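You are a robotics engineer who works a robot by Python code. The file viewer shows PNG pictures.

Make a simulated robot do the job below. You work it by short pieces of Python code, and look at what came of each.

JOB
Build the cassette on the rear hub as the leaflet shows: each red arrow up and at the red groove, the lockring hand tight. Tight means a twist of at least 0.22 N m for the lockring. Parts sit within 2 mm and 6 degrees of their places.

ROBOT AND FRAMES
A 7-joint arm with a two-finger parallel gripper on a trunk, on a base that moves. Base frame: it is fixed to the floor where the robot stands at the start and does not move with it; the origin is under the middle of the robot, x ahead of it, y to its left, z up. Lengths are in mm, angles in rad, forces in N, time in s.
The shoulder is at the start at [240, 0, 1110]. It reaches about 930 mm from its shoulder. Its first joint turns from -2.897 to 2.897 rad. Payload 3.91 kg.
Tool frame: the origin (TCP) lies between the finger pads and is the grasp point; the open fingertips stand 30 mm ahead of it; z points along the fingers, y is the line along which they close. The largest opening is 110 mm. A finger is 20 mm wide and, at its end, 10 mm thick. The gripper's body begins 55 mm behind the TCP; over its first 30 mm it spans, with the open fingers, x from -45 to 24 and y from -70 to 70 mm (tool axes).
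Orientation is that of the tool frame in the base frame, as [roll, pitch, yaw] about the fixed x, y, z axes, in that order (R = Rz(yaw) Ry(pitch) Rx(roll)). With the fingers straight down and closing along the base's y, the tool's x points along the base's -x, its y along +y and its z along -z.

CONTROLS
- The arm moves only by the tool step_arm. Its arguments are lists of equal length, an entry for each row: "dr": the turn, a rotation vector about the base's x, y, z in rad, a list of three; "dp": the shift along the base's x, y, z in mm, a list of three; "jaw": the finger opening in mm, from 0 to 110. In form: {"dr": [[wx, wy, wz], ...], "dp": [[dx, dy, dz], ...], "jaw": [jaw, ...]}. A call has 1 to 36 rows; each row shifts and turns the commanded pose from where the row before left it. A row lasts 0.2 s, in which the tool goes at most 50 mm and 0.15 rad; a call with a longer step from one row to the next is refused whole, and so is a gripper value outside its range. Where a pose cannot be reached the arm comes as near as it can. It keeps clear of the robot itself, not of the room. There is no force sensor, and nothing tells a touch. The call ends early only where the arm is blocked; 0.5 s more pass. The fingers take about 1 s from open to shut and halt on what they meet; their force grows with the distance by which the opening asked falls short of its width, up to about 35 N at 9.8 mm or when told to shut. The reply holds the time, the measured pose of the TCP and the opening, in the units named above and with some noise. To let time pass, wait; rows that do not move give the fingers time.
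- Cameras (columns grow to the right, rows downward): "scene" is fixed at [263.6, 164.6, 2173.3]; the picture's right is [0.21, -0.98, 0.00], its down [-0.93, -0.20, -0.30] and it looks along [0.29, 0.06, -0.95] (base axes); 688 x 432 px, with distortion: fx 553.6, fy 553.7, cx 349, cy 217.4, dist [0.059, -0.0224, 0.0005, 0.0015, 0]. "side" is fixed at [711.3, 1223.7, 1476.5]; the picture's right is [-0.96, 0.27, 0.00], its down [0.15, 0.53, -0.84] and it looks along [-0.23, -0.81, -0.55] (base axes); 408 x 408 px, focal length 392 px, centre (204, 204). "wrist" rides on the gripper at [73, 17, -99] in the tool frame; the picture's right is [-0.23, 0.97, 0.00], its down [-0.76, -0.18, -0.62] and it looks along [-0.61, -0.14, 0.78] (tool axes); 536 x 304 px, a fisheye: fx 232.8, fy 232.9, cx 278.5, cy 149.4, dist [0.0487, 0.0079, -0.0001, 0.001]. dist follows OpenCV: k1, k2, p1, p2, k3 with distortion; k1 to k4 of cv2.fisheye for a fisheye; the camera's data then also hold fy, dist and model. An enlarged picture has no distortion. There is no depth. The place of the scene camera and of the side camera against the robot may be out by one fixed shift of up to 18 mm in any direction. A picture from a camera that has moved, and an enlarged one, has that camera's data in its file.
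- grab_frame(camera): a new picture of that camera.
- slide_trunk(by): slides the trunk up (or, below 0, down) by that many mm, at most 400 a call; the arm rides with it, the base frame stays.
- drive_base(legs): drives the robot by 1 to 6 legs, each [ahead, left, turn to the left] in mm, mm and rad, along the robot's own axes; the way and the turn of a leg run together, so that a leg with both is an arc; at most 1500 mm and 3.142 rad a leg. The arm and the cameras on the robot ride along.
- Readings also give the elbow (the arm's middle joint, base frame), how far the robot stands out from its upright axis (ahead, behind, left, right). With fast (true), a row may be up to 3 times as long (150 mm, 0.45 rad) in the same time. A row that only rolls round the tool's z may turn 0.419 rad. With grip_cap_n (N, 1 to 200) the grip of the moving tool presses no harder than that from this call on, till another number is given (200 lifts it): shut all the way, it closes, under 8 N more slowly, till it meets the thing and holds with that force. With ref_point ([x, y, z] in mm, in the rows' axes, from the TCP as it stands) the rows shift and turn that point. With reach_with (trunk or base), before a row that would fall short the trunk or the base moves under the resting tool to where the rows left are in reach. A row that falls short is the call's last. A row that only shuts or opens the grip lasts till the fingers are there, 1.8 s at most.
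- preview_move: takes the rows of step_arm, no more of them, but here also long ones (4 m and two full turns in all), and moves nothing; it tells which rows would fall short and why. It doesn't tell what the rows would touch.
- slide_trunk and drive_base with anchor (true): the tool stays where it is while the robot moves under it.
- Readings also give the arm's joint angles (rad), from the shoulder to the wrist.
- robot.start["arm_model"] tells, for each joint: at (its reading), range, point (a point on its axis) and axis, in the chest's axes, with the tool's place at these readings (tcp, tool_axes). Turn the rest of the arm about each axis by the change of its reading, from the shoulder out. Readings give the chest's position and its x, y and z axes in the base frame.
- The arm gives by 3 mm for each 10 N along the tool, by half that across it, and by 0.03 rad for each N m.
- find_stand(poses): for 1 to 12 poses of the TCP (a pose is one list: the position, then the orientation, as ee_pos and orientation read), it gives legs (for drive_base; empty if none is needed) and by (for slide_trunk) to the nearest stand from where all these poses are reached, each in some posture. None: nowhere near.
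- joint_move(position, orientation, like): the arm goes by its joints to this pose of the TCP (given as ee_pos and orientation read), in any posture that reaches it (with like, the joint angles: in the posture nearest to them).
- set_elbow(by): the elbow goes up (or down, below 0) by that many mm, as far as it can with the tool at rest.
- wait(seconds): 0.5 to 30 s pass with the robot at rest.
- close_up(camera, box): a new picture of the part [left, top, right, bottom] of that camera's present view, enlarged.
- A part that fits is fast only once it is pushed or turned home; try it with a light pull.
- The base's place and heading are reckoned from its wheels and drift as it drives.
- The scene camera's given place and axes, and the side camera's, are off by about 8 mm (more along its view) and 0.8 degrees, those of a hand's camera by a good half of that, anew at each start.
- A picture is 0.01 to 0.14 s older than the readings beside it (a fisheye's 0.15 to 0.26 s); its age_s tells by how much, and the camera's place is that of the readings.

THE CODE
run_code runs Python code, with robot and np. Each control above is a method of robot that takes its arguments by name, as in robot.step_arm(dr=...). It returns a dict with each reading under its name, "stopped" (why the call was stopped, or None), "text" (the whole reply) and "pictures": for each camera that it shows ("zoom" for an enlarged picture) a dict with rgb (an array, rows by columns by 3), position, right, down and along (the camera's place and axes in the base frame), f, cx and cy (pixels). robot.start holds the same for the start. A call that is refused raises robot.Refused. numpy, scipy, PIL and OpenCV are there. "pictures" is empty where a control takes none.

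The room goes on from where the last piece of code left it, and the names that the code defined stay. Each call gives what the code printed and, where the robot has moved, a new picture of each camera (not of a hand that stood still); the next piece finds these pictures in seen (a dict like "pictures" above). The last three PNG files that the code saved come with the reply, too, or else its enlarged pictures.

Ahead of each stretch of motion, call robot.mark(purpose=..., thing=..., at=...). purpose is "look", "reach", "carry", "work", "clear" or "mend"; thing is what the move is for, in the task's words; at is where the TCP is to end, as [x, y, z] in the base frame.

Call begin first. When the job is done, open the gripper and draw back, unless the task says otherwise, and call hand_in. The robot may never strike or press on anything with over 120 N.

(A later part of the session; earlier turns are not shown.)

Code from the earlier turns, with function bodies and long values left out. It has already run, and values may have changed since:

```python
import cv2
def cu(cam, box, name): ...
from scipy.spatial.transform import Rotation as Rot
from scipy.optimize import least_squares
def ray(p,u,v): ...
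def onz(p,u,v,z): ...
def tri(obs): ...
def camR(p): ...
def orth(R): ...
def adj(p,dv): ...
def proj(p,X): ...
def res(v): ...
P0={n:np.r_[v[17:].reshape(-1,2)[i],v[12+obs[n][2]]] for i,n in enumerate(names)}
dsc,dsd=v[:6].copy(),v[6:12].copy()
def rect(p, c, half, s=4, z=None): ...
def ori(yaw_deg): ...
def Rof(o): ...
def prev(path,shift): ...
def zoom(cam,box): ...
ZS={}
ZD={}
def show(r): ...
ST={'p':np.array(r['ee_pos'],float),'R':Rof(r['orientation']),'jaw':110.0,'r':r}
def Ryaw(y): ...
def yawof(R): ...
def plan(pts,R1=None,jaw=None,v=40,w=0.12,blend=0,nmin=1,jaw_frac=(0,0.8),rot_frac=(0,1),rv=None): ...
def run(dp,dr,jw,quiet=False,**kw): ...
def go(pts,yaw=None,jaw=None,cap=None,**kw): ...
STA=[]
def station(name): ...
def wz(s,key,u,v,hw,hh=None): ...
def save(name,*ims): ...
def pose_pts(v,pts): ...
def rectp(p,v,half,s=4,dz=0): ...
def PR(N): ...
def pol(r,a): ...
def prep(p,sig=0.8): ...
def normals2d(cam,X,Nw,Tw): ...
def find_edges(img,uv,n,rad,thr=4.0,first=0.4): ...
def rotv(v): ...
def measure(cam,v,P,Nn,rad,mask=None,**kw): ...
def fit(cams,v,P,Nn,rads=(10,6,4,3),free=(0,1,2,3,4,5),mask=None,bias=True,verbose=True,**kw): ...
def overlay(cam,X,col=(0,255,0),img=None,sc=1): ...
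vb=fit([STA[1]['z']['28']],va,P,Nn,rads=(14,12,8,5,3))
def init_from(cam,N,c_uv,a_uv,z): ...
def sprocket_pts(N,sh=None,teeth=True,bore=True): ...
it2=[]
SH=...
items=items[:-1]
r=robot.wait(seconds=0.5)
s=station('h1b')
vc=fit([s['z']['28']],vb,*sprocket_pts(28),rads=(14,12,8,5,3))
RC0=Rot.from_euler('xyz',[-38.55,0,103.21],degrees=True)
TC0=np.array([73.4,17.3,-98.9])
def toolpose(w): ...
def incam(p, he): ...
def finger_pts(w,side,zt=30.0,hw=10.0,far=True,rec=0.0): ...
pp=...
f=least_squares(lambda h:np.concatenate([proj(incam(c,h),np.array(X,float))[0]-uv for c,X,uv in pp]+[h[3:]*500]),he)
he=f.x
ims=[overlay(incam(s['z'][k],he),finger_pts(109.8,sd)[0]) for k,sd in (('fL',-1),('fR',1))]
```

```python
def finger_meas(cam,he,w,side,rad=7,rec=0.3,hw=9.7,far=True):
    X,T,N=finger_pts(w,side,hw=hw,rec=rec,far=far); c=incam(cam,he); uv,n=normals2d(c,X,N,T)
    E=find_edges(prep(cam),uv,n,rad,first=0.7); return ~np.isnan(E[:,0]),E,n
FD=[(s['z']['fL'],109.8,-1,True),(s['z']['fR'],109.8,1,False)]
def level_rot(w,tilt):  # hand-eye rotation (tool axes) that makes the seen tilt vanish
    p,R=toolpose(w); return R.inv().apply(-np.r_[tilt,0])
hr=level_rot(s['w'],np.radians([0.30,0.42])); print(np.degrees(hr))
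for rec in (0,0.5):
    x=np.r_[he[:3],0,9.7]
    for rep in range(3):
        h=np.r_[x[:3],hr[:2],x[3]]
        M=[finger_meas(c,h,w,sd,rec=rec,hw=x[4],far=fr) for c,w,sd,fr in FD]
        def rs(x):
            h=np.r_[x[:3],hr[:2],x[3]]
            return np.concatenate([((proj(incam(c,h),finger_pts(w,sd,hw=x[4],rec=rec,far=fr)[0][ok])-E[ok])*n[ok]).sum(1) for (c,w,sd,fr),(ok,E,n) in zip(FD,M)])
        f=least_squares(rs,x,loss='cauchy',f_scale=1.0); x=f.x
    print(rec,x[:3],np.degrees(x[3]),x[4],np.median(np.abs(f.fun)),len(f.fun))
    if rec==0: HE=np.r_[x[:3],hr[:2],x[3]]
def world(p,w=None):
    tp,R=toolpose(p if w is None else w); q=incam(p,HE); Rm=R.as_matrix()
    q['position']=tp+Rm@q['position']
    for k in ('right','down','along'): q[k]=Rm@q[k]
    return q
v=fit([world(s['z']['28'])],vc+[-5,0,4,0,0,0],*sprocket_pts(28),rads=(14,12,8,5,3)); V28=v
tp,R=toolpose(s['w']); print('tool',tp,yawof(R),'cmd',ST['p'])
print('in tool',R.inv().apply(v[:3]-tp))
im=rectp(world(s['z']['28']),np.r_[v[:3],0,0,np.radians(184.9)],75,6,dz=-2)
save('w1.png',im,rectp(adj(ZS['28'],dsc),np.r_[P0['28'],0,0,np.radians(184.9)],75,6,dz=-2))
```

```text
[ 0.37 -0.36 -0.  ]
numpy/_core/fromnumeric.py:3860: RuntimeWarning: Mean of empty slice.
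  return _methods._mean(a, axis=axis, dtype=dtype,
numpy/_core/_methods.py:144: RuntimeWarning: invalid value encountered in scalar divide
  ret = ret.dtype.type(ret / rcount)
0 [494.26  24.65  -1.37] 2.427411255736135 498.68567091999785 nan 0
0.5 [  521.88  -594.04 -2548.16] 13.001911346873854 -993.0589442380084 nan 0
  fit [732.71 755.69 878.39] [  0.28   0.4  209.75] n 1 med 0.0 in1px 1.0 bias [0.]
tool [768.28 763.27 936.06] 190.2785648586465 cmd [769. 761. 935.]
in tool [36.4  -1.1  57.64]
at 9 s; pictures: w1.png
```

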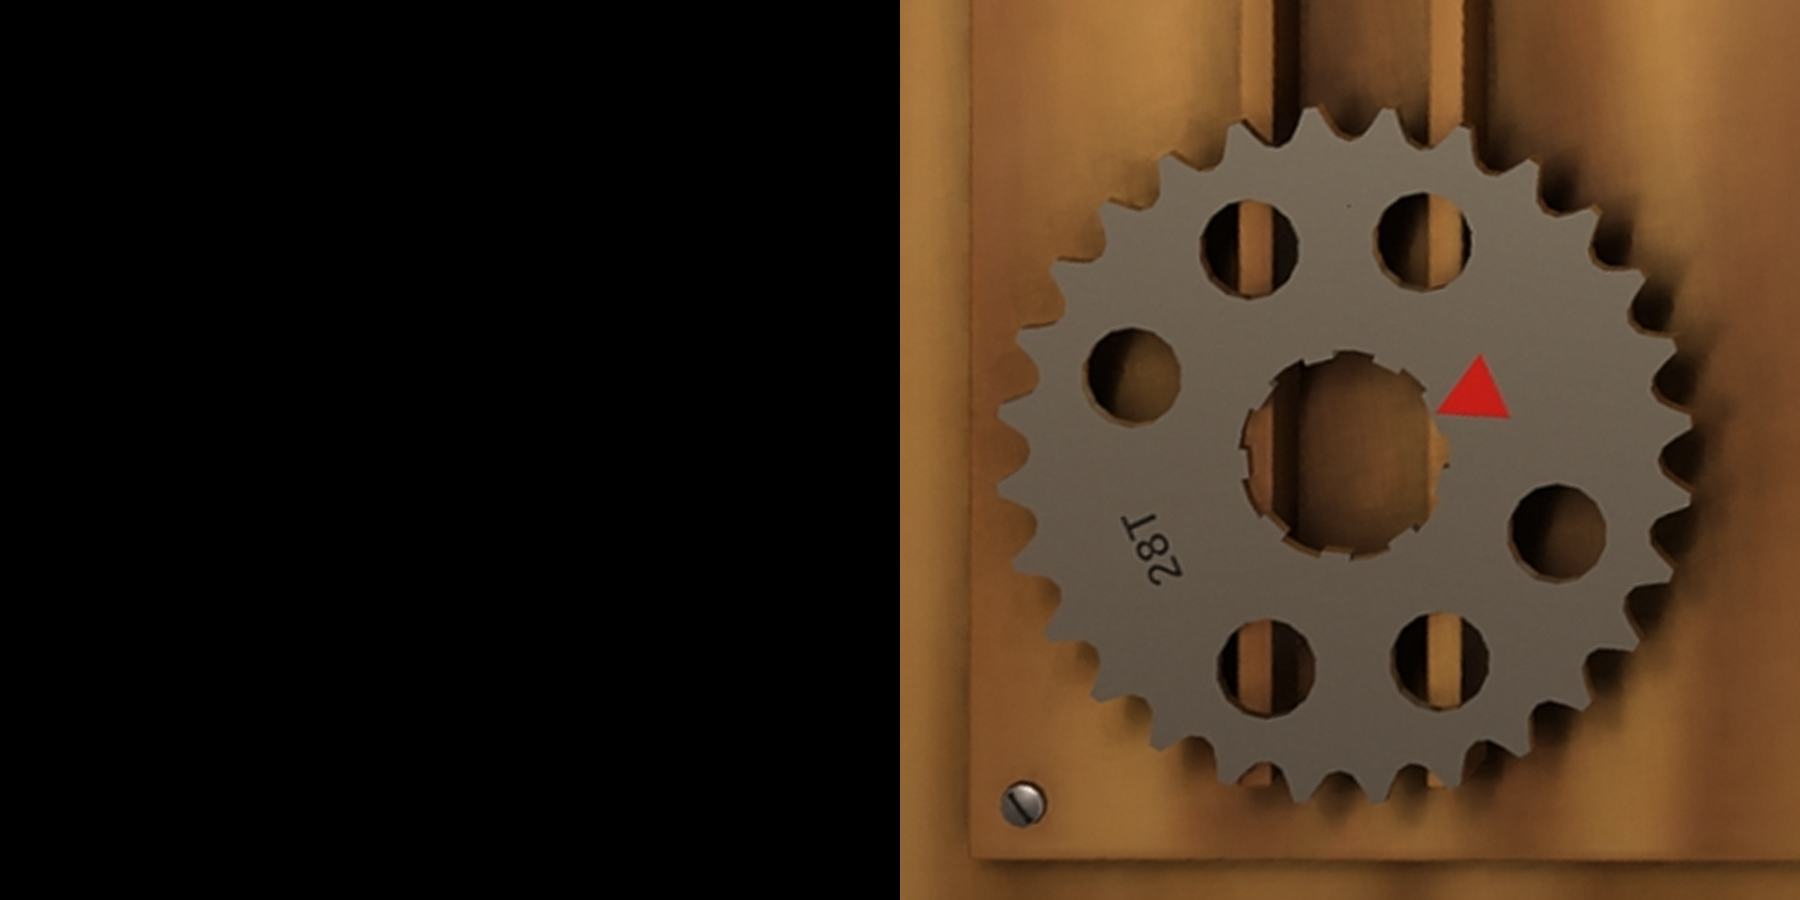

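```python
f=least_squares(lambda x:np.concatenate([proj(incam(c,np.r_[x[:3],hr[:2],x[3]]),np.array(X,float)*[0.97,1,1])[0]-uv for c,X,uv in pp]),np.r_[he[:3],0]); x0=f.x; print(x0,f.fun)
for rec in (0,0.5):
    x=np.r_[x0,9.7]
    for rep in range(3):
        h=np.r_[x[:3],hr[:2],x[3]]
        M=[finger_meas(c,h,w,sd,rad=9,rec=rec,hw=x[4],far=fr) for c,w,sd,fr in FD]
        def rs(x):
            h=np.r_[x[:3],hr[:2],x[3]]
            return np.concatenate([((proj(incam(c,h),finger_pts(w,sd,hw=x[4],rec=rec,far=fr)[0][ok])-E[ok])*n[ok]).sum(1) for (c,w,sd,fr),(ok,E,n) in zip(FD,M)]+[[x[4]-9.7],(x[:3]-x0[:3])*0.1])
        f=least_squares(rs,x,loss='soft_l1',f_scale=1.0); x=f.x
    print(rec,x[:3],np.degrees(x[3]),x[4],np.median(np.abs(f.fun)),len(f.fun))
    if rec==0: HE=np.r_[x[:3],hr[:2],x[3]]
ims=[overlay(incam(s['z'][k],HE),finger_pts(109.8,sd,hw=x[4])[0]) for k,sd in (('fL',-1),('fR',1))]
save('w1.png',*[(255*(i/255.)**0.6).astype(np.uint8) for i in ims])
v=fit([world(s['z']['28'])],vc+[-5,0,4,0,0,0],*sprocket_pts(28),rads=(14,12,8,5,3)); V28=v
tp,R=toolpose(s['w']); print('tool',tp,yawof(R),'cmd',ST['p'])
print('in tool',R.inv().apply(v[:3]-tp))
save('w2.png',ZD['hand1'])
```

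```text
[ 5.61  2.27 -3.27  0.  ] [-0.28 -0.29  0.52  0.19 -0.17 -0.84 -0.01  1.03]
0 [ 5.64  2.27 -3.4 ] 0.18151746643306133 9.542620391195097 0.039041810958479424 63
0.5 [ 6.36  2.44 -4.61] 0.18087770365947253 9.629364322354144 0.04985485000968643 63
  fit [732.89 755.93 878.19] [ -0.01  -0.03 209.57] n 295 med 0.22 in1px 1.0 bias [-0.45]
tool [768.28 763.27 936.06] 190.2785648586465 cmd [769. 761. 935.]
in tool [36.17 -0.9  57.84]
at 9 s; pictures: w1.png, w2.png
```

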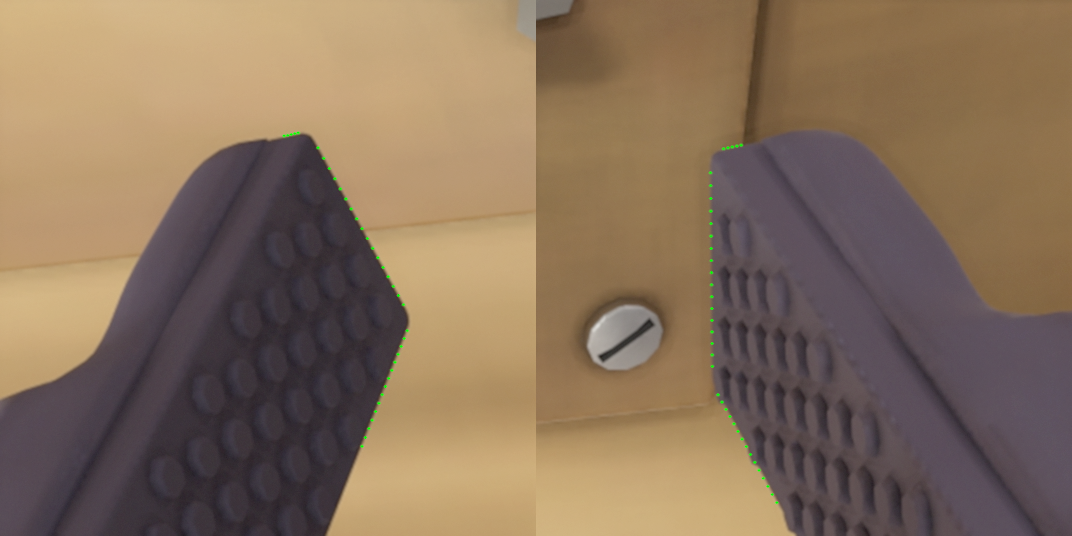

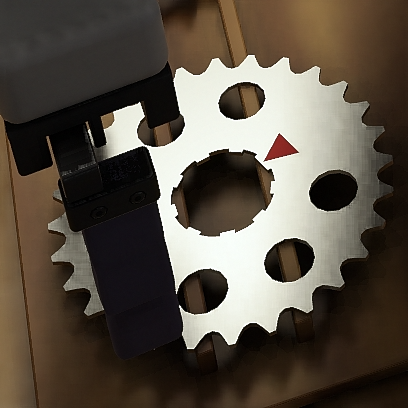

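```python
def settle(name=''):
    r=robot.wait(seconds=0.5); ST['r']=r
    w=robot.grab_frame(camera='wrist')['pictures']['wrist']
    s={'name':name,'w':w,'r':{k:v for k,v in r.items() if k!='pictures'},'cmd_p':ST['p'].copy(),'cmd_R':ST['R'],'z':{}}
    s['tp'],s['R']=toolpose(w); STA.append(s)
    print('[%d %s] tool'%(len(STA)-1,name),s['tp'],'yaw %.2f'%yawof(s['R']),'tool-cmd',s['tp']-ST['p'],np.degrees((s['R']*ST['R'].inv()).as_rotvec()),'read-tool',np.array(r['ee_pos'])-s['tp'],'open',r['opening'])
    return s
def look(s,key,X,rad):  # enlarge round a world point
    c=world(s['w']); X=np.array(X,float)
    ring=X+rad*np.array([[np.cos(a),np.sin(a),0] for a in np.linspace(0,6.28,16)]); uv=proj(c,ring)
    lo,hi=uv.min(0),uv.max(0); box=[max(0,lo[0]),max(0,lo[1]),min(536,hi[0]),min(304,hi[1])]
    s['z'][key]=zoom('wrist',box); prep(s['z'][key]); return world(s['z'][key])
s=STA[-1]; s['tp'],s['R']=toolpose(s['w'])
yw=np.degrees(V28[5])-0.5*360/28
tgt=V28[:3]-Ryaw(yw).apply([30.5,0,34]); print(tgt,yw)
e=s['tp']-ST['p']; ey=yawof(s['R'])-yawof(ST['R'])
r=go(tgt-e,yaw=yw-ey,v=15,w=0.08)
s=settle('pre28'); c=look(s,'28',V28[:3],62)
v=fit([c],V28,*sprocket_pts(28),rads=(10,8,5,3)); print('in tool',s['R'].inv().apply(v[:3]-s['tp']),np.degrees(v[5])-yawof(s['R']))
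ZD['t']=zoom('side',[70,320,150,400])
save('w1.png',overlay(c,pose_pts(v,sprocket_pts(28)[0])),ZD['t'])
```

```text
[760.94 767.91 912.19] 203.1411413729164
t 11.1 cmd [761.66 765.64 911.13] yaw 203.36 | read-cmd [-2.56  1.76 -0.23] [-0.27 -0.18 -0.01] open 109.8 q [-0.06  1.59 -1.59  1.15 -1.54  1.56 -2.34] elbow [599.3, 443.2, 1116.8] chest z 1111.0
[3 pre28] tool [760.6  767.61 911.08] yaw 203.32 tool-cmd [-1.06  1.97 -0.05] [-0.03 -0.14 -0.05] read-tool [-1.4  -0.31 -0.28] open 109.8
  fit [732.94 756.24 879.09] [  0.01  -0.08 209.66] n 323 med 0.23 in1px 1.0 bias [-0.38]
in tool [29.97  0.56 31.92] 6.347334212337927
at 12 s; pictures: scene, wrist, side, w1.png
```

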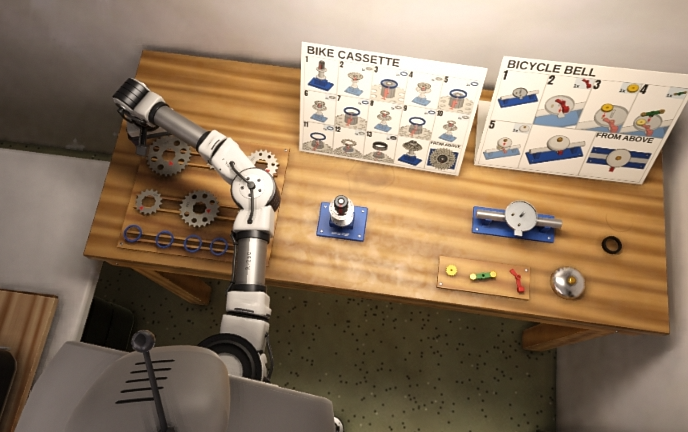

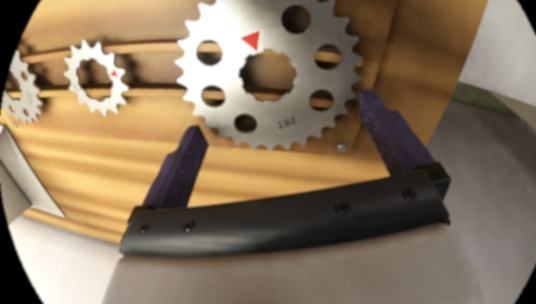

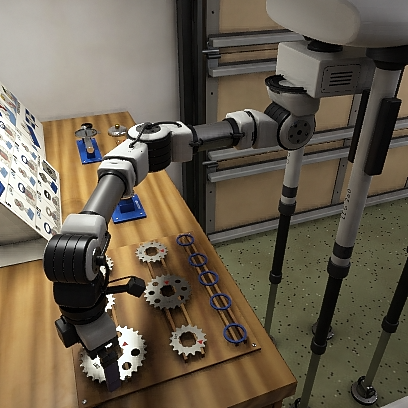

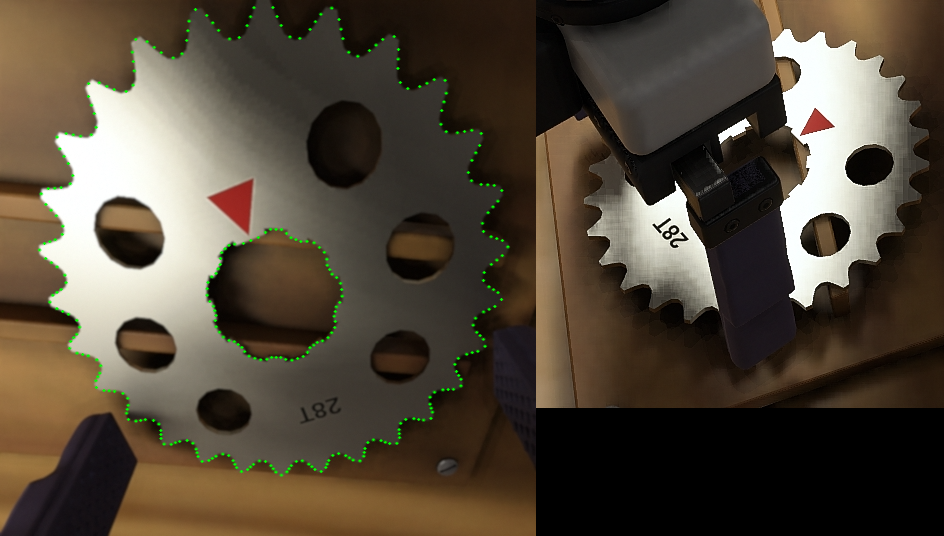

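```python
cs=adj(ZD['t'],dsd); P,Nn=sprocket_pts(28)
vs=fit([adj(ZD['28'],dsd)],np.r_[P0['28'],0,0,np.radians(209.7)],P,Nn,rads=(6,5,3,2),free=(0,1,2,5))
# sprocket->tool transform from the wrist fit
def totool(v,s): return s['R'].inv().apply(v[:3]-s['tp']), s['R'].inv()*rotv(v)
tt,Rt=totool(v,s)
def tool2side(X): return pose_pts(vs,Rt.inv().apply(np.array(X,float)-tt))
im=cv2.resize((255*(cs['rgb']/255.)**0.5).astype(np.uint8),None,fx=3,fy=3,interpolation=cv2.INTER_CUBIC)
def line(im,c,A,B,sc,col=(0,255,0)):
    a,b=proj(c,np.array([A,B]))*sc-0.5; cv2.line(im,tuple((a*16).astype(int)),tuple((b*16).astype(int)),col,1,cv2.LINE_AA,4)
for A,B in [([10,54.9,30],[10,64.9,30]),([10,64.9,30],[-10,64.9,30]),([-10,64.9,30],[-10,64.9,0]),([10,54.9,30],[10,54.9,0]),([10,64.9,30],[10,64.9,0])]:
    line(im,cs,*tool2side([A,B]),3)
im=overlay(cs,pose_pts(vs,P),img=im,sc=3,col=(255,0,0))
save('w1.png',im[650:1200,400:950])
```

```text
fit [741.98 757.65 874.66] [  0.    0.  209.8] n 325 med 0.14 in1px 1.0 bias [-0.4]
at 12 s; pictures: w1.png
```

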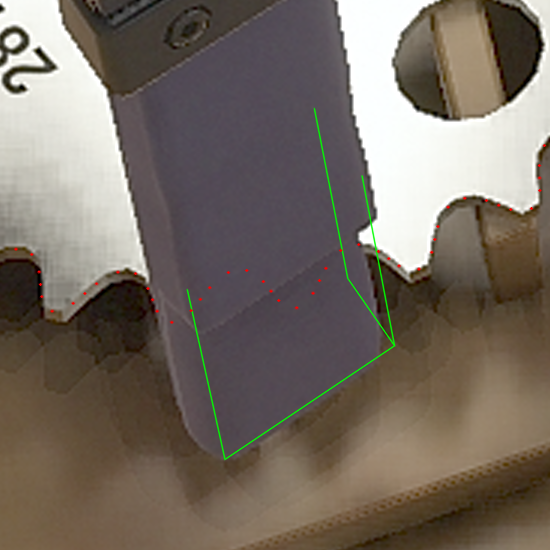

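```python
d=s['R'].apply(tt-np.array([30.5,0,24.0]))
r=go(ST['p']+d,v=4,nmin=3)
r=run([[0,0,0]],[[0,0,0]],[0],grip_cap_n=200)
s=settle('grip28'); c=look(s,'28',V28[:3],62)
v=fit([c],v+[0,0,0,0,0,0],*sprocket_pts(28),rads=(10,8,5,3)); tt,Rt=totool(v,s); print('in tool',tt,np.degrees((Rt*Rot.from_euler('x',np.pi)).as_rotvec()))
wz(s,'fL',200,135,22);wz(s,'fR',365,102,22)
save('w1.png',overlay(c,pose_pts(v,sprocket_pts(28)[0])));save('w2.png',*[(255*(s['z'][k]['rgb']/255.)**0.6).astype(np.uint8) for k in ('fL','fR')])
```

```text
t 12.5 cmd [761.94 766.36 903.21] yaw 203.36 | read-cmd [-0.34  2.44  0.09] [-0.11  0.02 -0.18] open 109.8 q [-0.07  1.58 -1.6   1.14 -1.55  1.55 -2.35] elbow [598.8, 445.6, 1116.4] chest z 1110.9
t 17.7 cmd [761.94 766.36 903.21] yaw 203.36 | read-cmd [-11.54  28.04  -2.41] [2.76 0.22 0.99] open 39.9 q [-0.09  1.58 -1.59  1.14 -1.54  1.51 -2.34] elbow [597.0, 452.8, 1110.2] chest z 1112.2
[4 grip28] tool [750.   794.51 902.32] yaw 204.43 tool-cmd [-11.94  28.16  -0.89] [2.72 0.2  1.08] read-tool [ 0.4  -0.11 -1.52] open 39.9
  fit [733.47 755.92 880.11] [  3.34  -4.5  211.03] n 39 med 0.84 in1px 0.51 bias [-1.15]
in tool [ 31.36 -29.25  20.41] [ 1.65 -4.47 -6.69]
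at 20 s; pictures: scene, wrist, side, w1.png, w2.png
```

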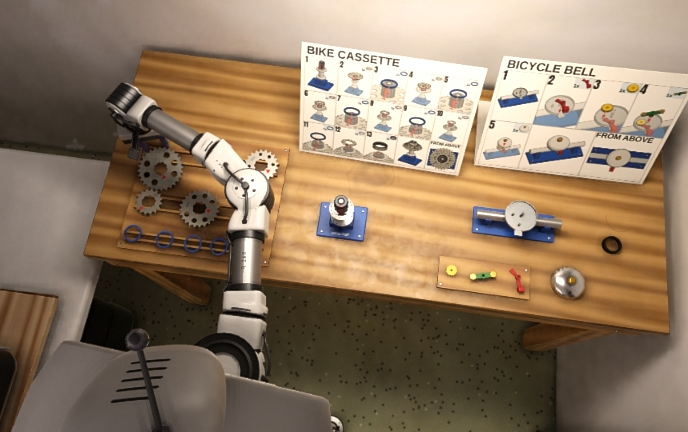

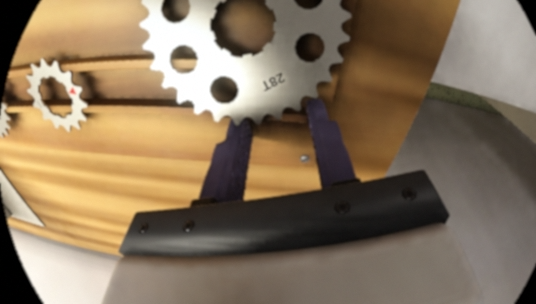

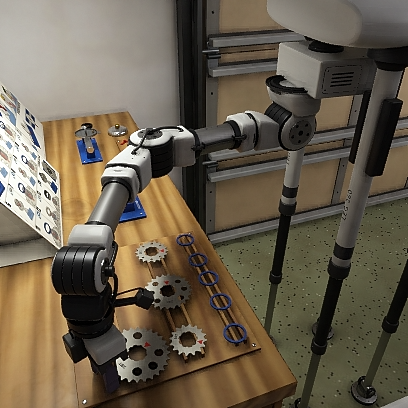

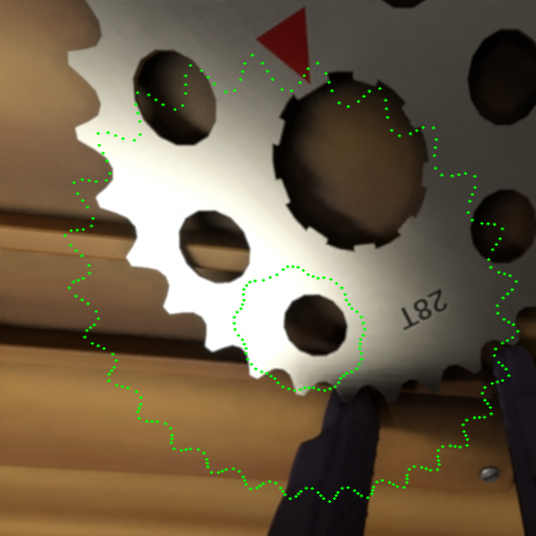

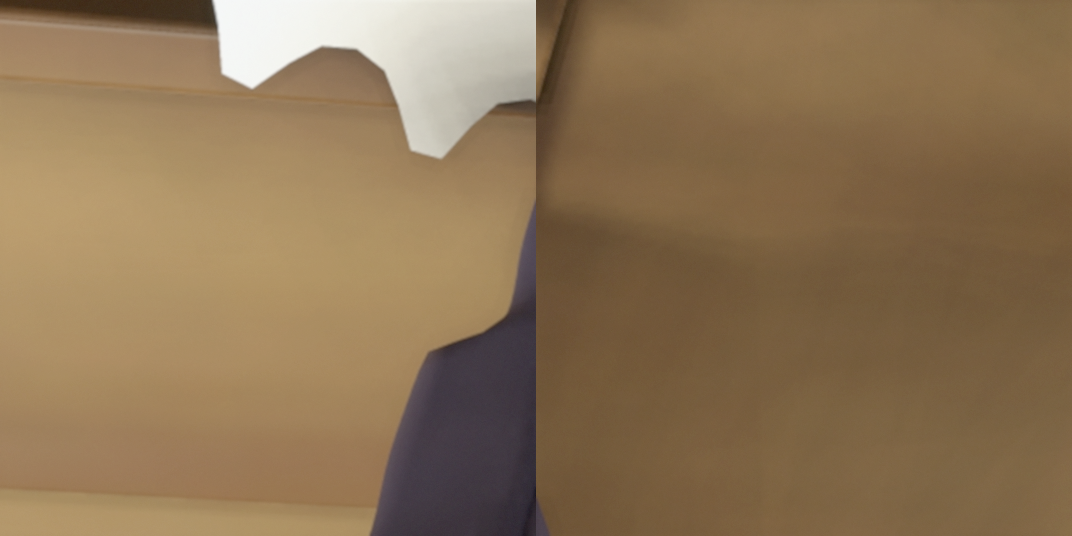

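```python
a=zoom('scene',[110,135,214,201]); b=zoom('side',[85,315,185,408])
wz(s,'all',250,70,115,70); wz(s,'tips',275,115,55,40)
save('w1.png',a,b); save('w2.png',s['z']['all'],(255*(s['z']['tips']['rgb']/255.)**0.6).astype(np.uint8))
c=world(s['z']['28'])
v0=init_from(c,28,(350,160),(291,43),878)
v=fit([c],v0,*sprocket_pts(28),rads=(20,14,10,8,5,3))
save('w3.png',overlay(c,pose_pts(v,sprocket_pts(28)[0])))
```

```text
fit [692.54 765.71 876.11] [   0.65   -9.11 -143.6 ] n 189 med 0.23 in1px 1.0 bias [-0.4]
at 23 s; pictures: w1.png, w2.png, w3.png
```

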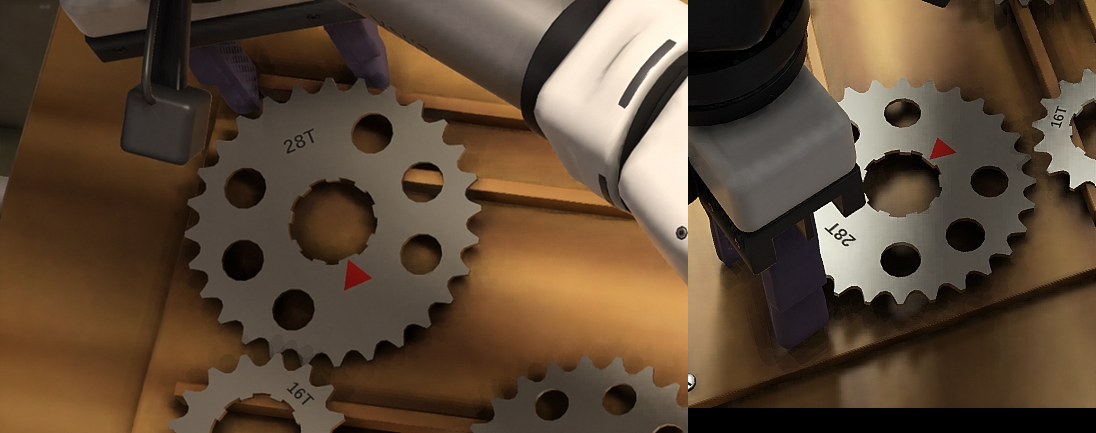

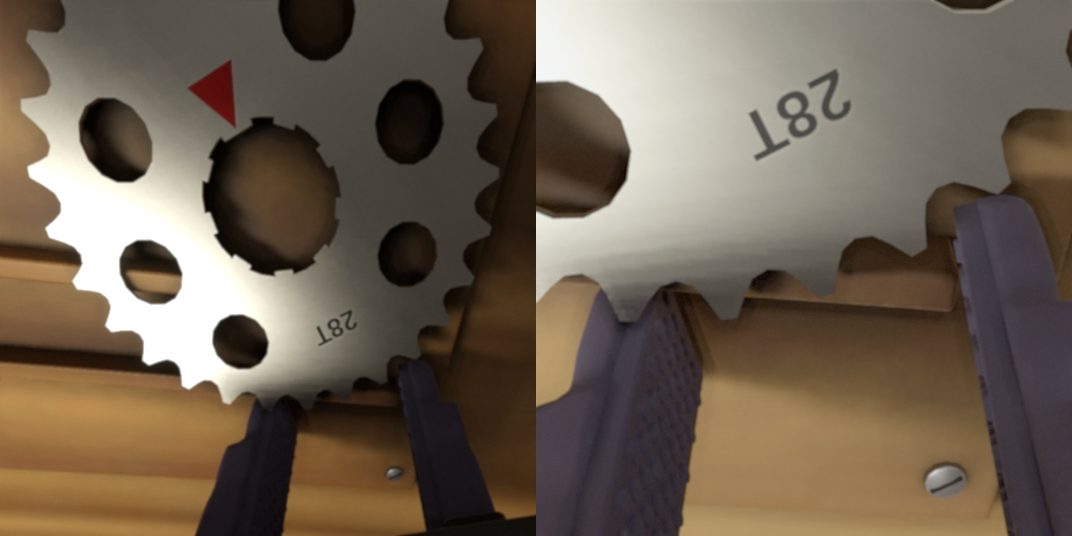

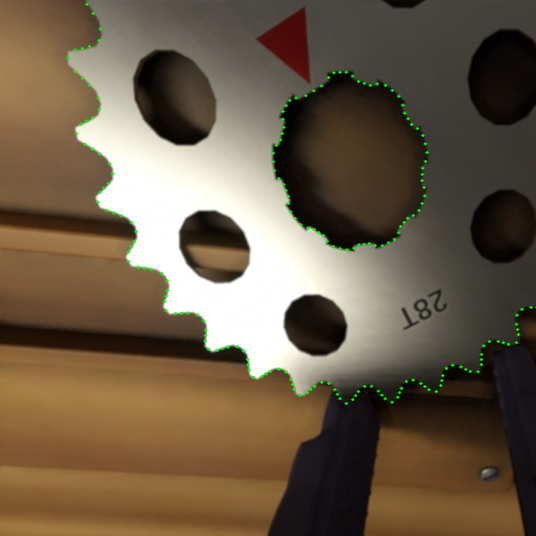

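```python
V28b=v.copy()
robot.mark(purpose='mend',thing='28T sprocket',at=[690,730,935])
jw=np.linspace(36,104,9)
r=run(np.zeros((10,3)),np.zeros((10,3)),np.r_[jw,104])
s=settle('opened'); c=look(s,'28',V28b[:3]+[25,0,0],50)
v=fit([c],V28b,*sprocket_pts(28),rads=(20,14,10,8,5,3))
save('w3.png',overlay(c,pose_pts(v,sprocket_pts(28)[0])))
```

```text
t 35.4 cmd [761.94 766.36 903.21] yaw 203.36 | read-cmd [-0.04  0.34 -1.51] [-0.13  0.07 -0.18] open 104.2 q [-0.07  1.58 -1.6   1.14 -1.55  1.55 -2.35] elbow [596.8, 444.3, 1116.0] chest z 1112.8
[5 opened] tool [760.2  769.49 903.23] yaw 203.31 tool-cmd [-1.74  3.13  0.02] [-0.15  0.03 -0.05] read-tool [ 1.5  -2.39 -1.43] open 104.2
  fit [692.06 766.58 875.91] [   0.53   -8.86 -143.59] n 167 med 0.25 in1px 1.0 bias [-0.57]
at 36 s; pictures: scene, wrist, side, w3.png
```

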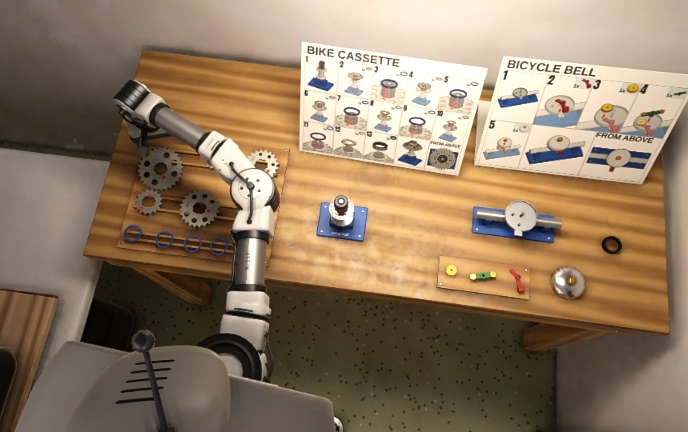

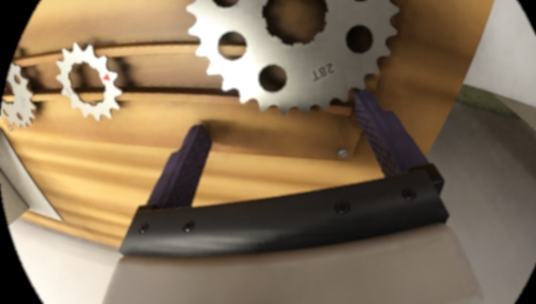

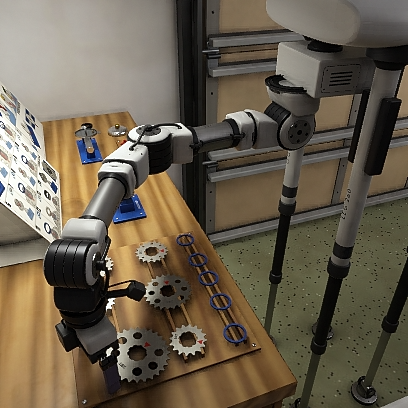

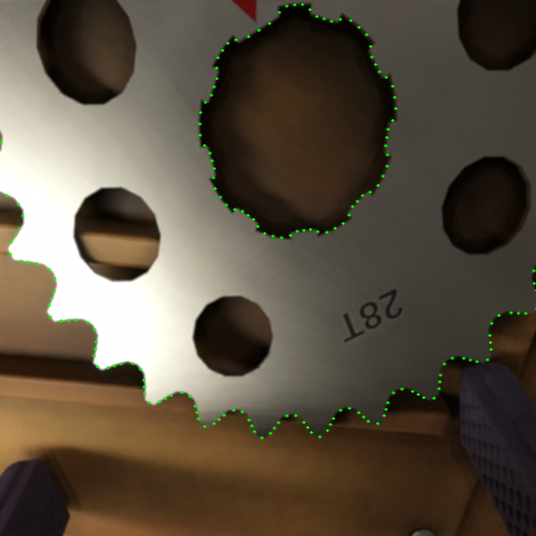

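```python
V28b=(V28b+v)/2
EOFF=np.array([-1.0,2.2,0.3])   # measured tool minus commanded
def grasp_pose(v,az_deg,off):   # tool x at az from the arrow; part's top centre at 'off' in the tool
    R=rotv(v)*Ryaw(az_deg); return v[:3]-R.apply(off),R
tgt,Rg=grasp_pose(V28b,-30,[0,36,38]); print(tgt,Rg.as_euler('xyz',degrees=True))
robot.mark(purpose='mend',thing='28T sprocket',at=tgt.round().tolist())
p0=ST['p']
r=go([p0+[0,0,30],tgt-EOFF+[0,0,16],tgt-EOFF],yaw=Rg,jaw=57,v=22,blend=12,jaw_frac=(0.2,0.85),rot_frac=(0.15,0.9))
s=settle('pre28b'); c=look(s,'28',V28b[:3],62)
def fingermask(s,w=None,m=2.5):
    w=s['r']['opening'] if w is None else w
    def mask(cam,uv,X):
        ok=np.ones(len(uv),bool)
        for sd in (-1,1):
            for (z0,z1,th) in ((14,30,10),(-60,16,17)):
                B=np.array([[x,sd*y,z] for x in(-10-m,10+m) for y in (w/2-m,w/2+th+m) for z in (z0,z1+ (m/2 if z1==30 else 0))],float)
                h=cv2.convexHull(proj(cam,s['R'].apply(B)+s['tp']).astype(np.float32))
                ok&=np.array([cv2.pointPolygonTest(h,(float(a),float(b)),False)<0 for a,b in uv])
        return ok
    return mask
v=fit([c],V28b,*sprocket_pts(28),rads=(12,10,8,5,3),mask=fingermask(s)); tt,Rt=totool(v,s)
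def relang(Rt): # tilt about tool x,y and arrow's angle from tool x (ccw from above), degrees
    n=Rt.apply([0,0,1.]); a=Rt.apply([1.,0,0]); return np.degrees([np.arcsin(n[1]),np.arcsin(-n[0]),np.arctan2(-a[1],a[0])])
print('in tool',tt,relang(Rt))
wz(s,'fL',237,128,24);wz(s,'fR',327,108,24)
save('w1.png',overlay(c,pose_pts(v,sprocket_pts(28)[0])));save('w2.png',*[(255*(s['z'][k]['rgb']/255.)**0.6).astype(np.uint8) for k in ('fL','fR')])
```

```text
[690.37 729.99 913.81] [-179.58    8.99 -173.56]
t 38.0 cmd [691.37 727.79 913.51] yaw 186.44 | read-cmd [ 0.23  0.71 -1.71] [-0.09  0.16 -0.  ] open 56.7 q [ 0.14  1.65 -1.63  1.66 -1.66  1.49 -1.73] elbow [603.6, 371.0, 1137.8] chest z 1112.8
[6 pre28b] tool [691.4  729.65 912.92] yaw 186.45 tool-cmd [ 0.03  1.87 -0.59] [-0.07  0.14  0.  ] read-tool [ 0.2  -1.05 -0.92] open 56.7
  fit [693.63 765.84 875.85] [   0.62   -8.87 -143.74] n 261 med 0.25 in1px 0.97 bias [-0.4]
in tool [-0.5  36.02 37.3 ] [-0.1  -0.03 29.84]
at 39 s; pictures: scene, wrist, side, w1.png, w2.png
```

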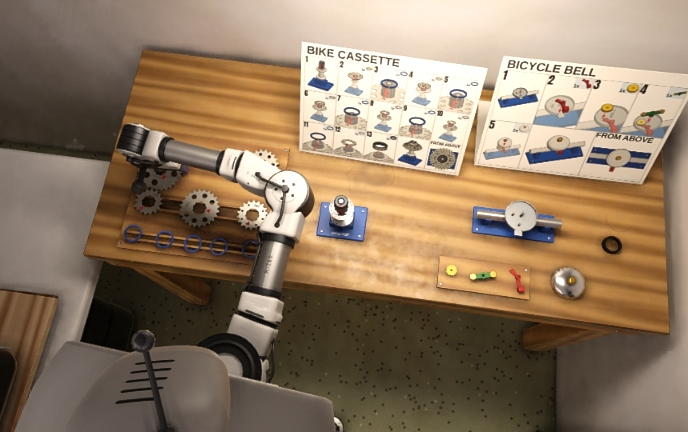

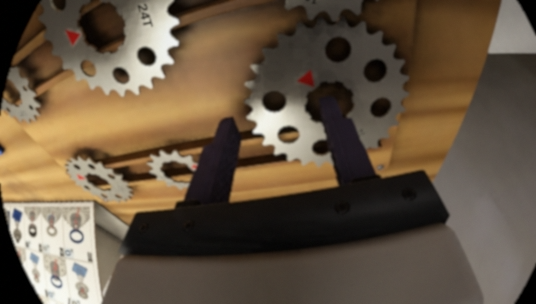

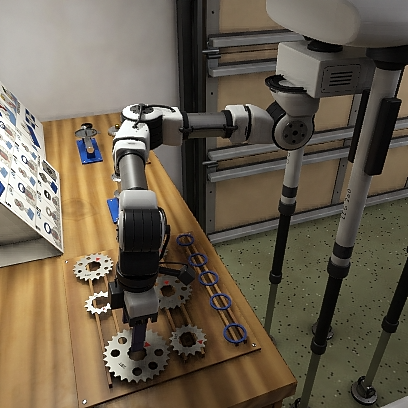

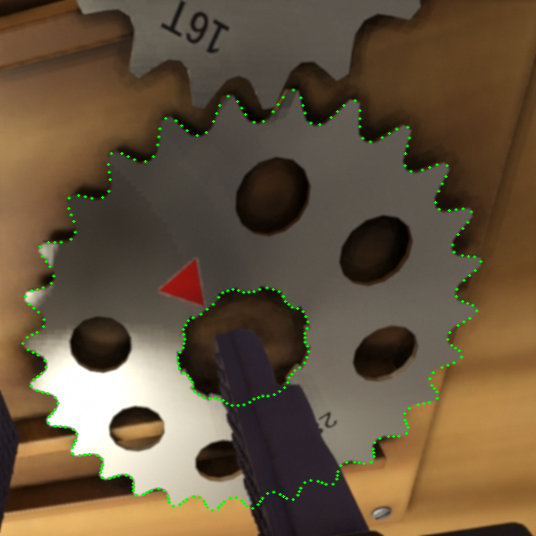

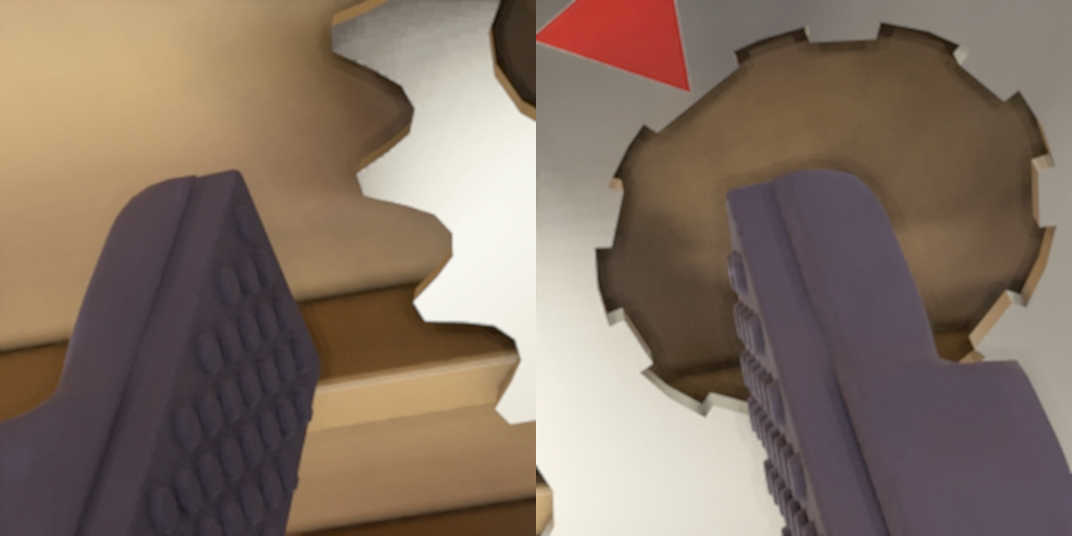

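```python
s2=STA[2]
sp=[(s2['z']['fL'],109.8,-1,(267,140)),(s2['z']['fR'],109.8,1,(226,142)),(s['z']['fL'],56.7,-1,(196,176)),(s['z']['fR'],56.7,1,(234,181))]
cp=[(s2['z']['fL'],109.8,-1,(308,132)),(s2['z']['fR'],109.8,1,(175,153)),(s['z']['fL'],56.7,-1,(237,169)),(s['z']['fR'],56.7,1,(190,190))]
def rs(x):
    h=np.r_[x[:3],HE[3:5],x[3]]
    return np.concatenate([proj(incam(c,h),np.array([9.6,sd*(w/2+x[4]),30]))[0]-uv for c,w,sd,uv in sp]+[proj(incam(c,h),np.array([9.6,sd*(w/2+x[5]),30]))[0]-uv for c,w,sd,uv in cp])
f=least_squares(rs,np.r_[HE[:3],HE[5],3,0]); print(f.x[:3],np.degrees(f.x[3]),f.x[4:],f.fun)
c16=look(s,'16',[612,764,878],38)
v16=fit([c16],[601.5,764,878.5,0,0,np.radians(149.7)],*sprocket_pts(16),rads=(16,12,8,5,3),free=(0,1,2,5))
print(np.linalg.norm((v16-v)[:2]),PR(16)+1.8+58.5*np.cos(0.155))
c24=look(s,'24',[613,636,878],54)
v24=fit([c24],[613,636,878.5,0,0,np.radians(264.7)],*sprocket_pts(24),rads=(16,12,8,5,3))
save('w1.png',overlay(c16,pose_pts(v16,sprocket_pts(16)[0])),overlay(c24,pose_pts(v24,sprocket_pts(24)[0])))
```

```text
[ 6.18  2.45 -4.34] 0.16490860871909693 [3.9  0.53] [ 0.52  0.16 -1.16  0.19  0.21  0.82  1.65 -0.29 -1.24 -0.09  0.53 -0.44  0.48 -0.87 -0.99  0.52]
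  fit [601.   765.33 879.33] [  0.     0.   149.54] n 104 med 0.29 in1px 0.95 bias [-0.79]
92.63305636679314 92.14770073661015
  fit [611.46 636.73 878.95] [ -0.02  -0.07 264.62] n 289 med 0.21 in1px 0.99 bias [-0.27]
at 39 s; pictures: w1.png
```

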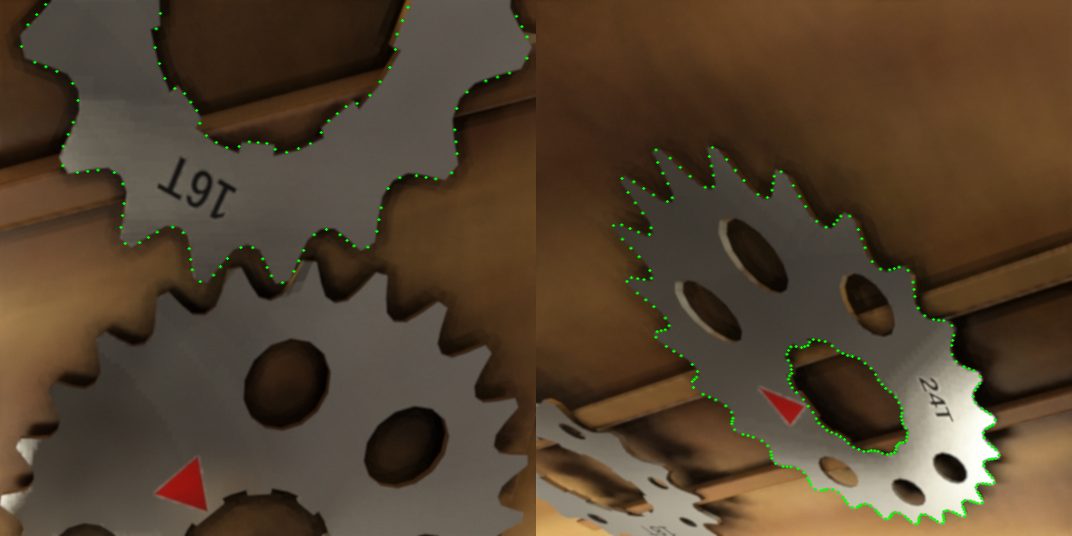

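```python
HE[:3]=[6.3,2.45,-4.5]; HE[5]=np.radians(0.17)
c=world(s['z']['28']); v=fit([c],v,*sprocket_pts(28),rads=(8,5,3),mask=fingermask(s)); tt,Rt=totool(v,s); print(tt)
d=s['R'].apply(tt-np.array([0,36,25.5]))
r=go(ST['p']+d,v=5,nmin=3)
r=run([[0,0,0]],[[0,0,0]],[36],grip_cap_n=20)
s=settle('grip28b'); c=look(s,'28',v[:3],62)
v=fit([c],s['R'].apply([0,36,25.5]).tolist()*0+list(s['tp']+s['R'].apply([0,36,25.5]))+list(v[3:]),*sprocket_pts(28),rads=(12,10,8,5,3),mask=fingermask(s)); tt,Rt=totool(v,s); print('in tool',tt,relang(Rt))
wz(s,'fL',245,126,24);wz(s,'fR',324,110,28)
save('w1.png',overlay(c,pose_pts(v,sprocket_pts(28)[0])));save('w2.png',*[(255*(s['z'][k]['rgb']/255.)**0.6).astype(np.uint8) for k in ('fL','fR')])
```

```text
fit [692.79 765.96 876.82] [   0.62   -8.87 -143.73] n 263 med 0.25 in1px 0.97 bias [-0.4]
[ 0.16 36.22 36.2 ]
t 39.5 cmd [692.83 728.08 902.9 ] yaw 186.44 | read-cmd [0.17 1.42 0.7 ] [-0.09  0.16 -0.  ] open 56.7 q [ 0.14  1.64 -1.64  1.65 -1.67  1.48 -1.74] elbow [601.3, 371.7, 1133.6] chest z 1112.8
t 40.9 cmd [692.83 728.08 902.9 ] yaw 186.44 | read-cmd [0.17 1.52 0.7 ] [-0.09  0.16 -0.  ] open 40.1 q [ 0.14  1.64 -1.64  1.65 -1.67  1.48 -1.74] elbow [601.3, 371.7, 1133.6] chest z 1112.8
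[7 grip28b] tool [691.46 729.97 903.18] yaw 186.53 tool-cmd [-1.37  1.89  0.28] [-0.13  0.1   0.07] read-tool [ 1.54 -0.37  0.42] open 40.1
  fit [691.58 767.83 876.38] [   0.57   -8.86 -143.66] n 241 med 0.24 in1px 0.97 bias [-0.52]
in tool [-0.23 37.85 26.81] [-0.1   0.01 29.85]
at 41 s; pictures: scene, wrist, side, w1.png, w2.png
```

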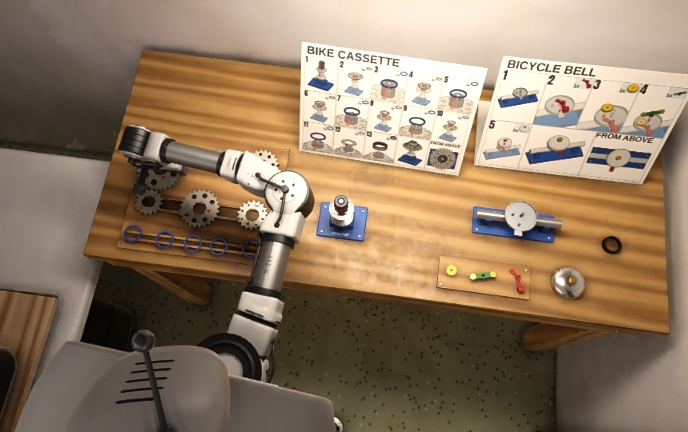

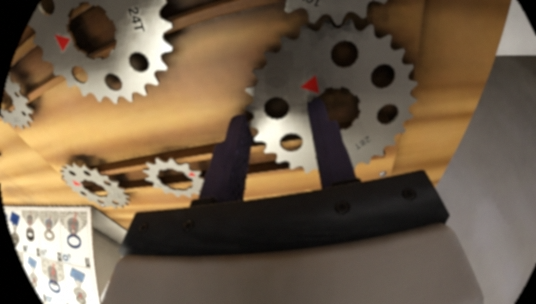

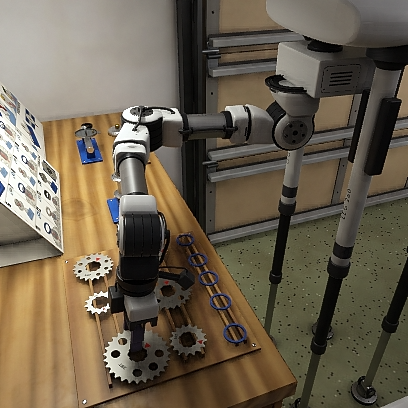

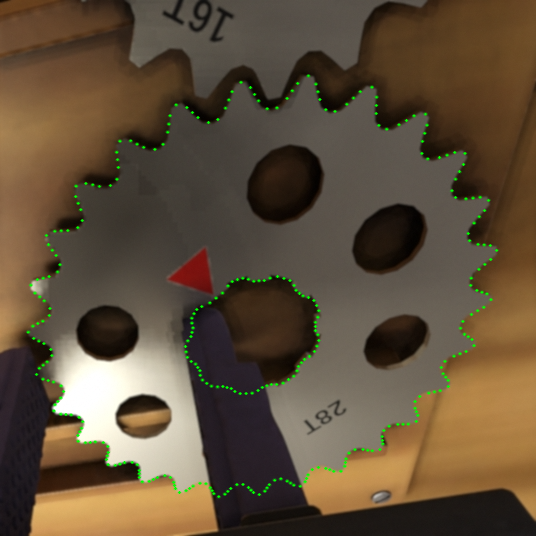

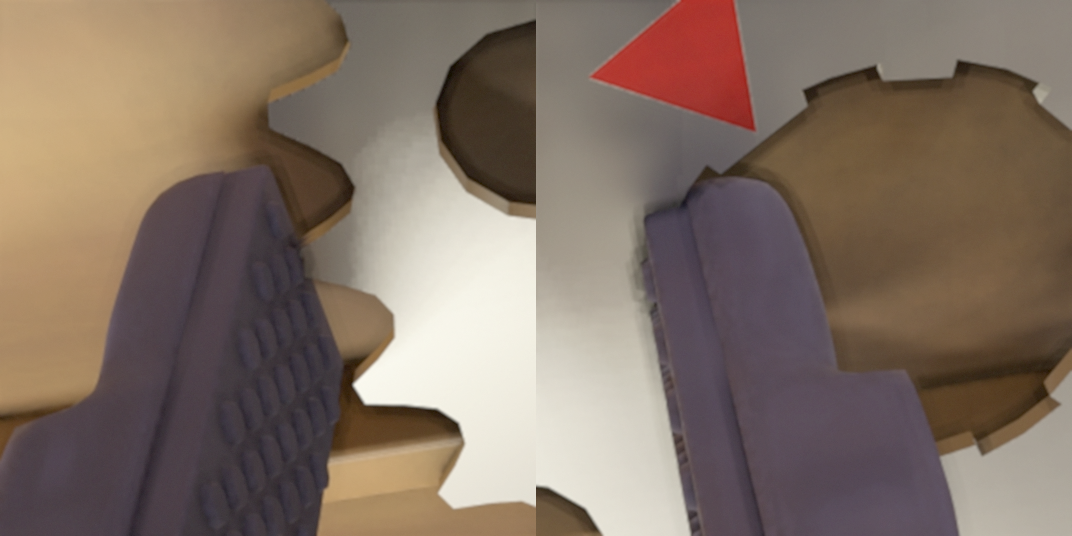

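```python
HOLD=(tt.copy(),Rt)
def held_v(s,H=None):
    t,R=HOLD if H is None else H; Rw=s['R']*R; yaw=yawof(Rw); tl=(Rw*Rot.from_euler('z',yaw,degrees=True).inv()).as_rotvec()
    return np.r_[s['tp']+s['R'].apply(t),tl[:2],np.radians(yaw)]
def meas_held(s,N,show='w1.png',rads=(12,10,8,5,3)):
    global HOLD
    v=held_v(s); c=look(s,'held',v[:3],PR(N)+5)
    v=fit([c],v,*sprocket_pts(N),rads=rads,mask=fingermask(s)); tt,Rt=totool(v,s); print('held in tool',tt,relang(Rt)); HOLD=(tt,Rt)
    if show: save(show,overlay(c,pose_pts(v,sprocket_pts(N)[0])))
    return v,c
robot.mark(purpose='carry',thing='28T sprocket',at=[660,255,1046])
p0=ST['p']
r=go([p0+[5,0,15],p0+[6,0,40]],yaw=186.4,v=12,blend=8,rot_frac=(0.3,1))
s=settle('lift28'); v,c=meas_held(s,28)
```

```text
t 42.9 cmd [698.83 728.08 942.9 ] yaw 186.40 | read-cmd [-1.43  1.42 -1.1 ] [-0.02 -0.12  0.05] open 40.1 q [ 0.11  1.65 -1.57  1.52 -1.49  1.58 -1.85] elbow [599.5, 380.4, 1141.7] chest z 1112.7
[8 lift28] tool [697.45 729.71 941.91] yaw 186.54 tool-cmd [-1.38  1.62 -0.99] [-0.1  -0.15  0.14] read-tool [-0.05 -0.11 -0.21] open 40.1
  fit [693.48 767.34 914.8 ] [  0.08  -0.25 216.4 ] n 236 med 0.34 in1px 0.83 bias [-0.53]
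held in tool [-0.28 37.9  27.03] [-0.16 -0.12 29.85]
at 43 s; pictures: scene, wrist, side, w1.png
```

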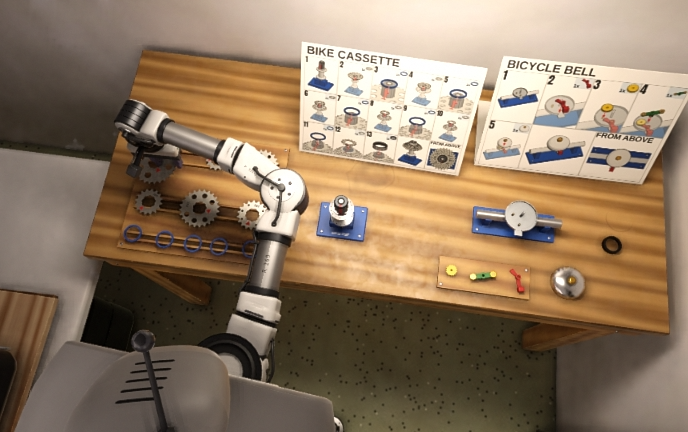

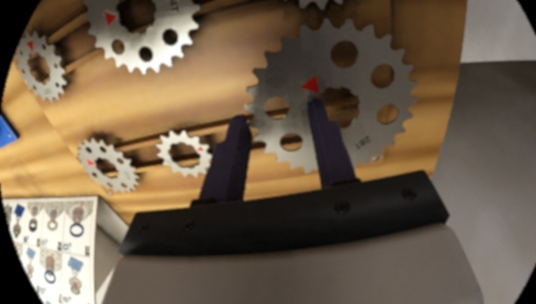

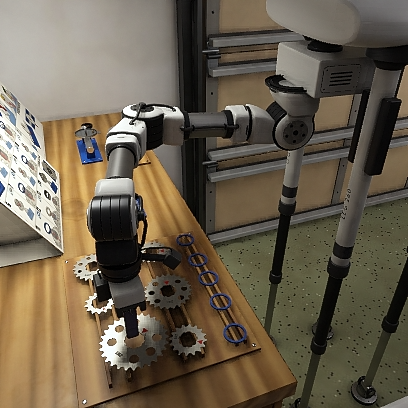

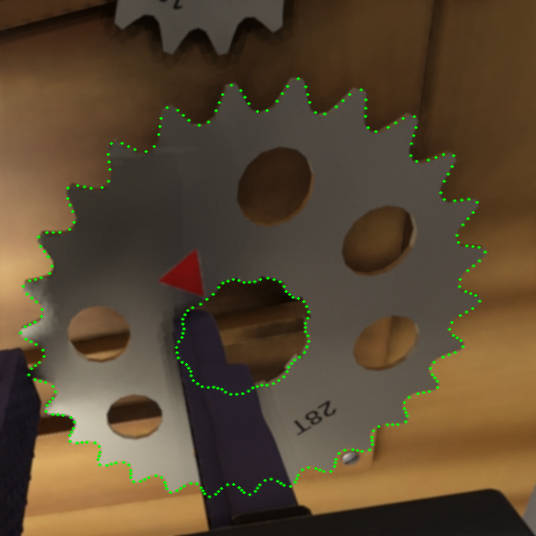

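```python
r=go([[700,640,1040],[692,332,1072]],yaw=155.1,v=42,blend=90)
s=settle('near hub'); v,c=meas_held(s,28)
HUB=np.array([657.5,282,1016.0])
ch=look(s,'hub',HUB+[0,0,-15],42); ch2=look(s,'hubtop',HUB,21)
save('w2.png',ch,ch2)
```

```text
t 46.5 cmd [ 692.  332. 1072.] yaw 155.10 | read-cmd [-1.   1.2  0.6] [-0.01  0.07 -0.17] open 40.1 q [ 1.09  1.79 -1.3   1.88 -1.27  1.76 -1.86] elbow [434.6, 91.9, 1197.8] chest z 1111.4
[9 near hub] tool [ 691.47  332.85 1070.56] yaw 154.98 tool-cmd [-0.53  0.85 -1.44] [-0.07  0.19 -0.12] read-tool [-0.37  0.75  1.84] open 40.1
  fit [ 707.7   367.04 1043.5 ] [  0.09   0.03 184.85] n 234 med 0.26 in1px 0.92 bias [-0.65]
held in tool [-0.31 37.91 26.96] [-0.21 -0.08 29.87]
at 47 s; pictures: scene, wrist, side, w1.png, w2.png
```

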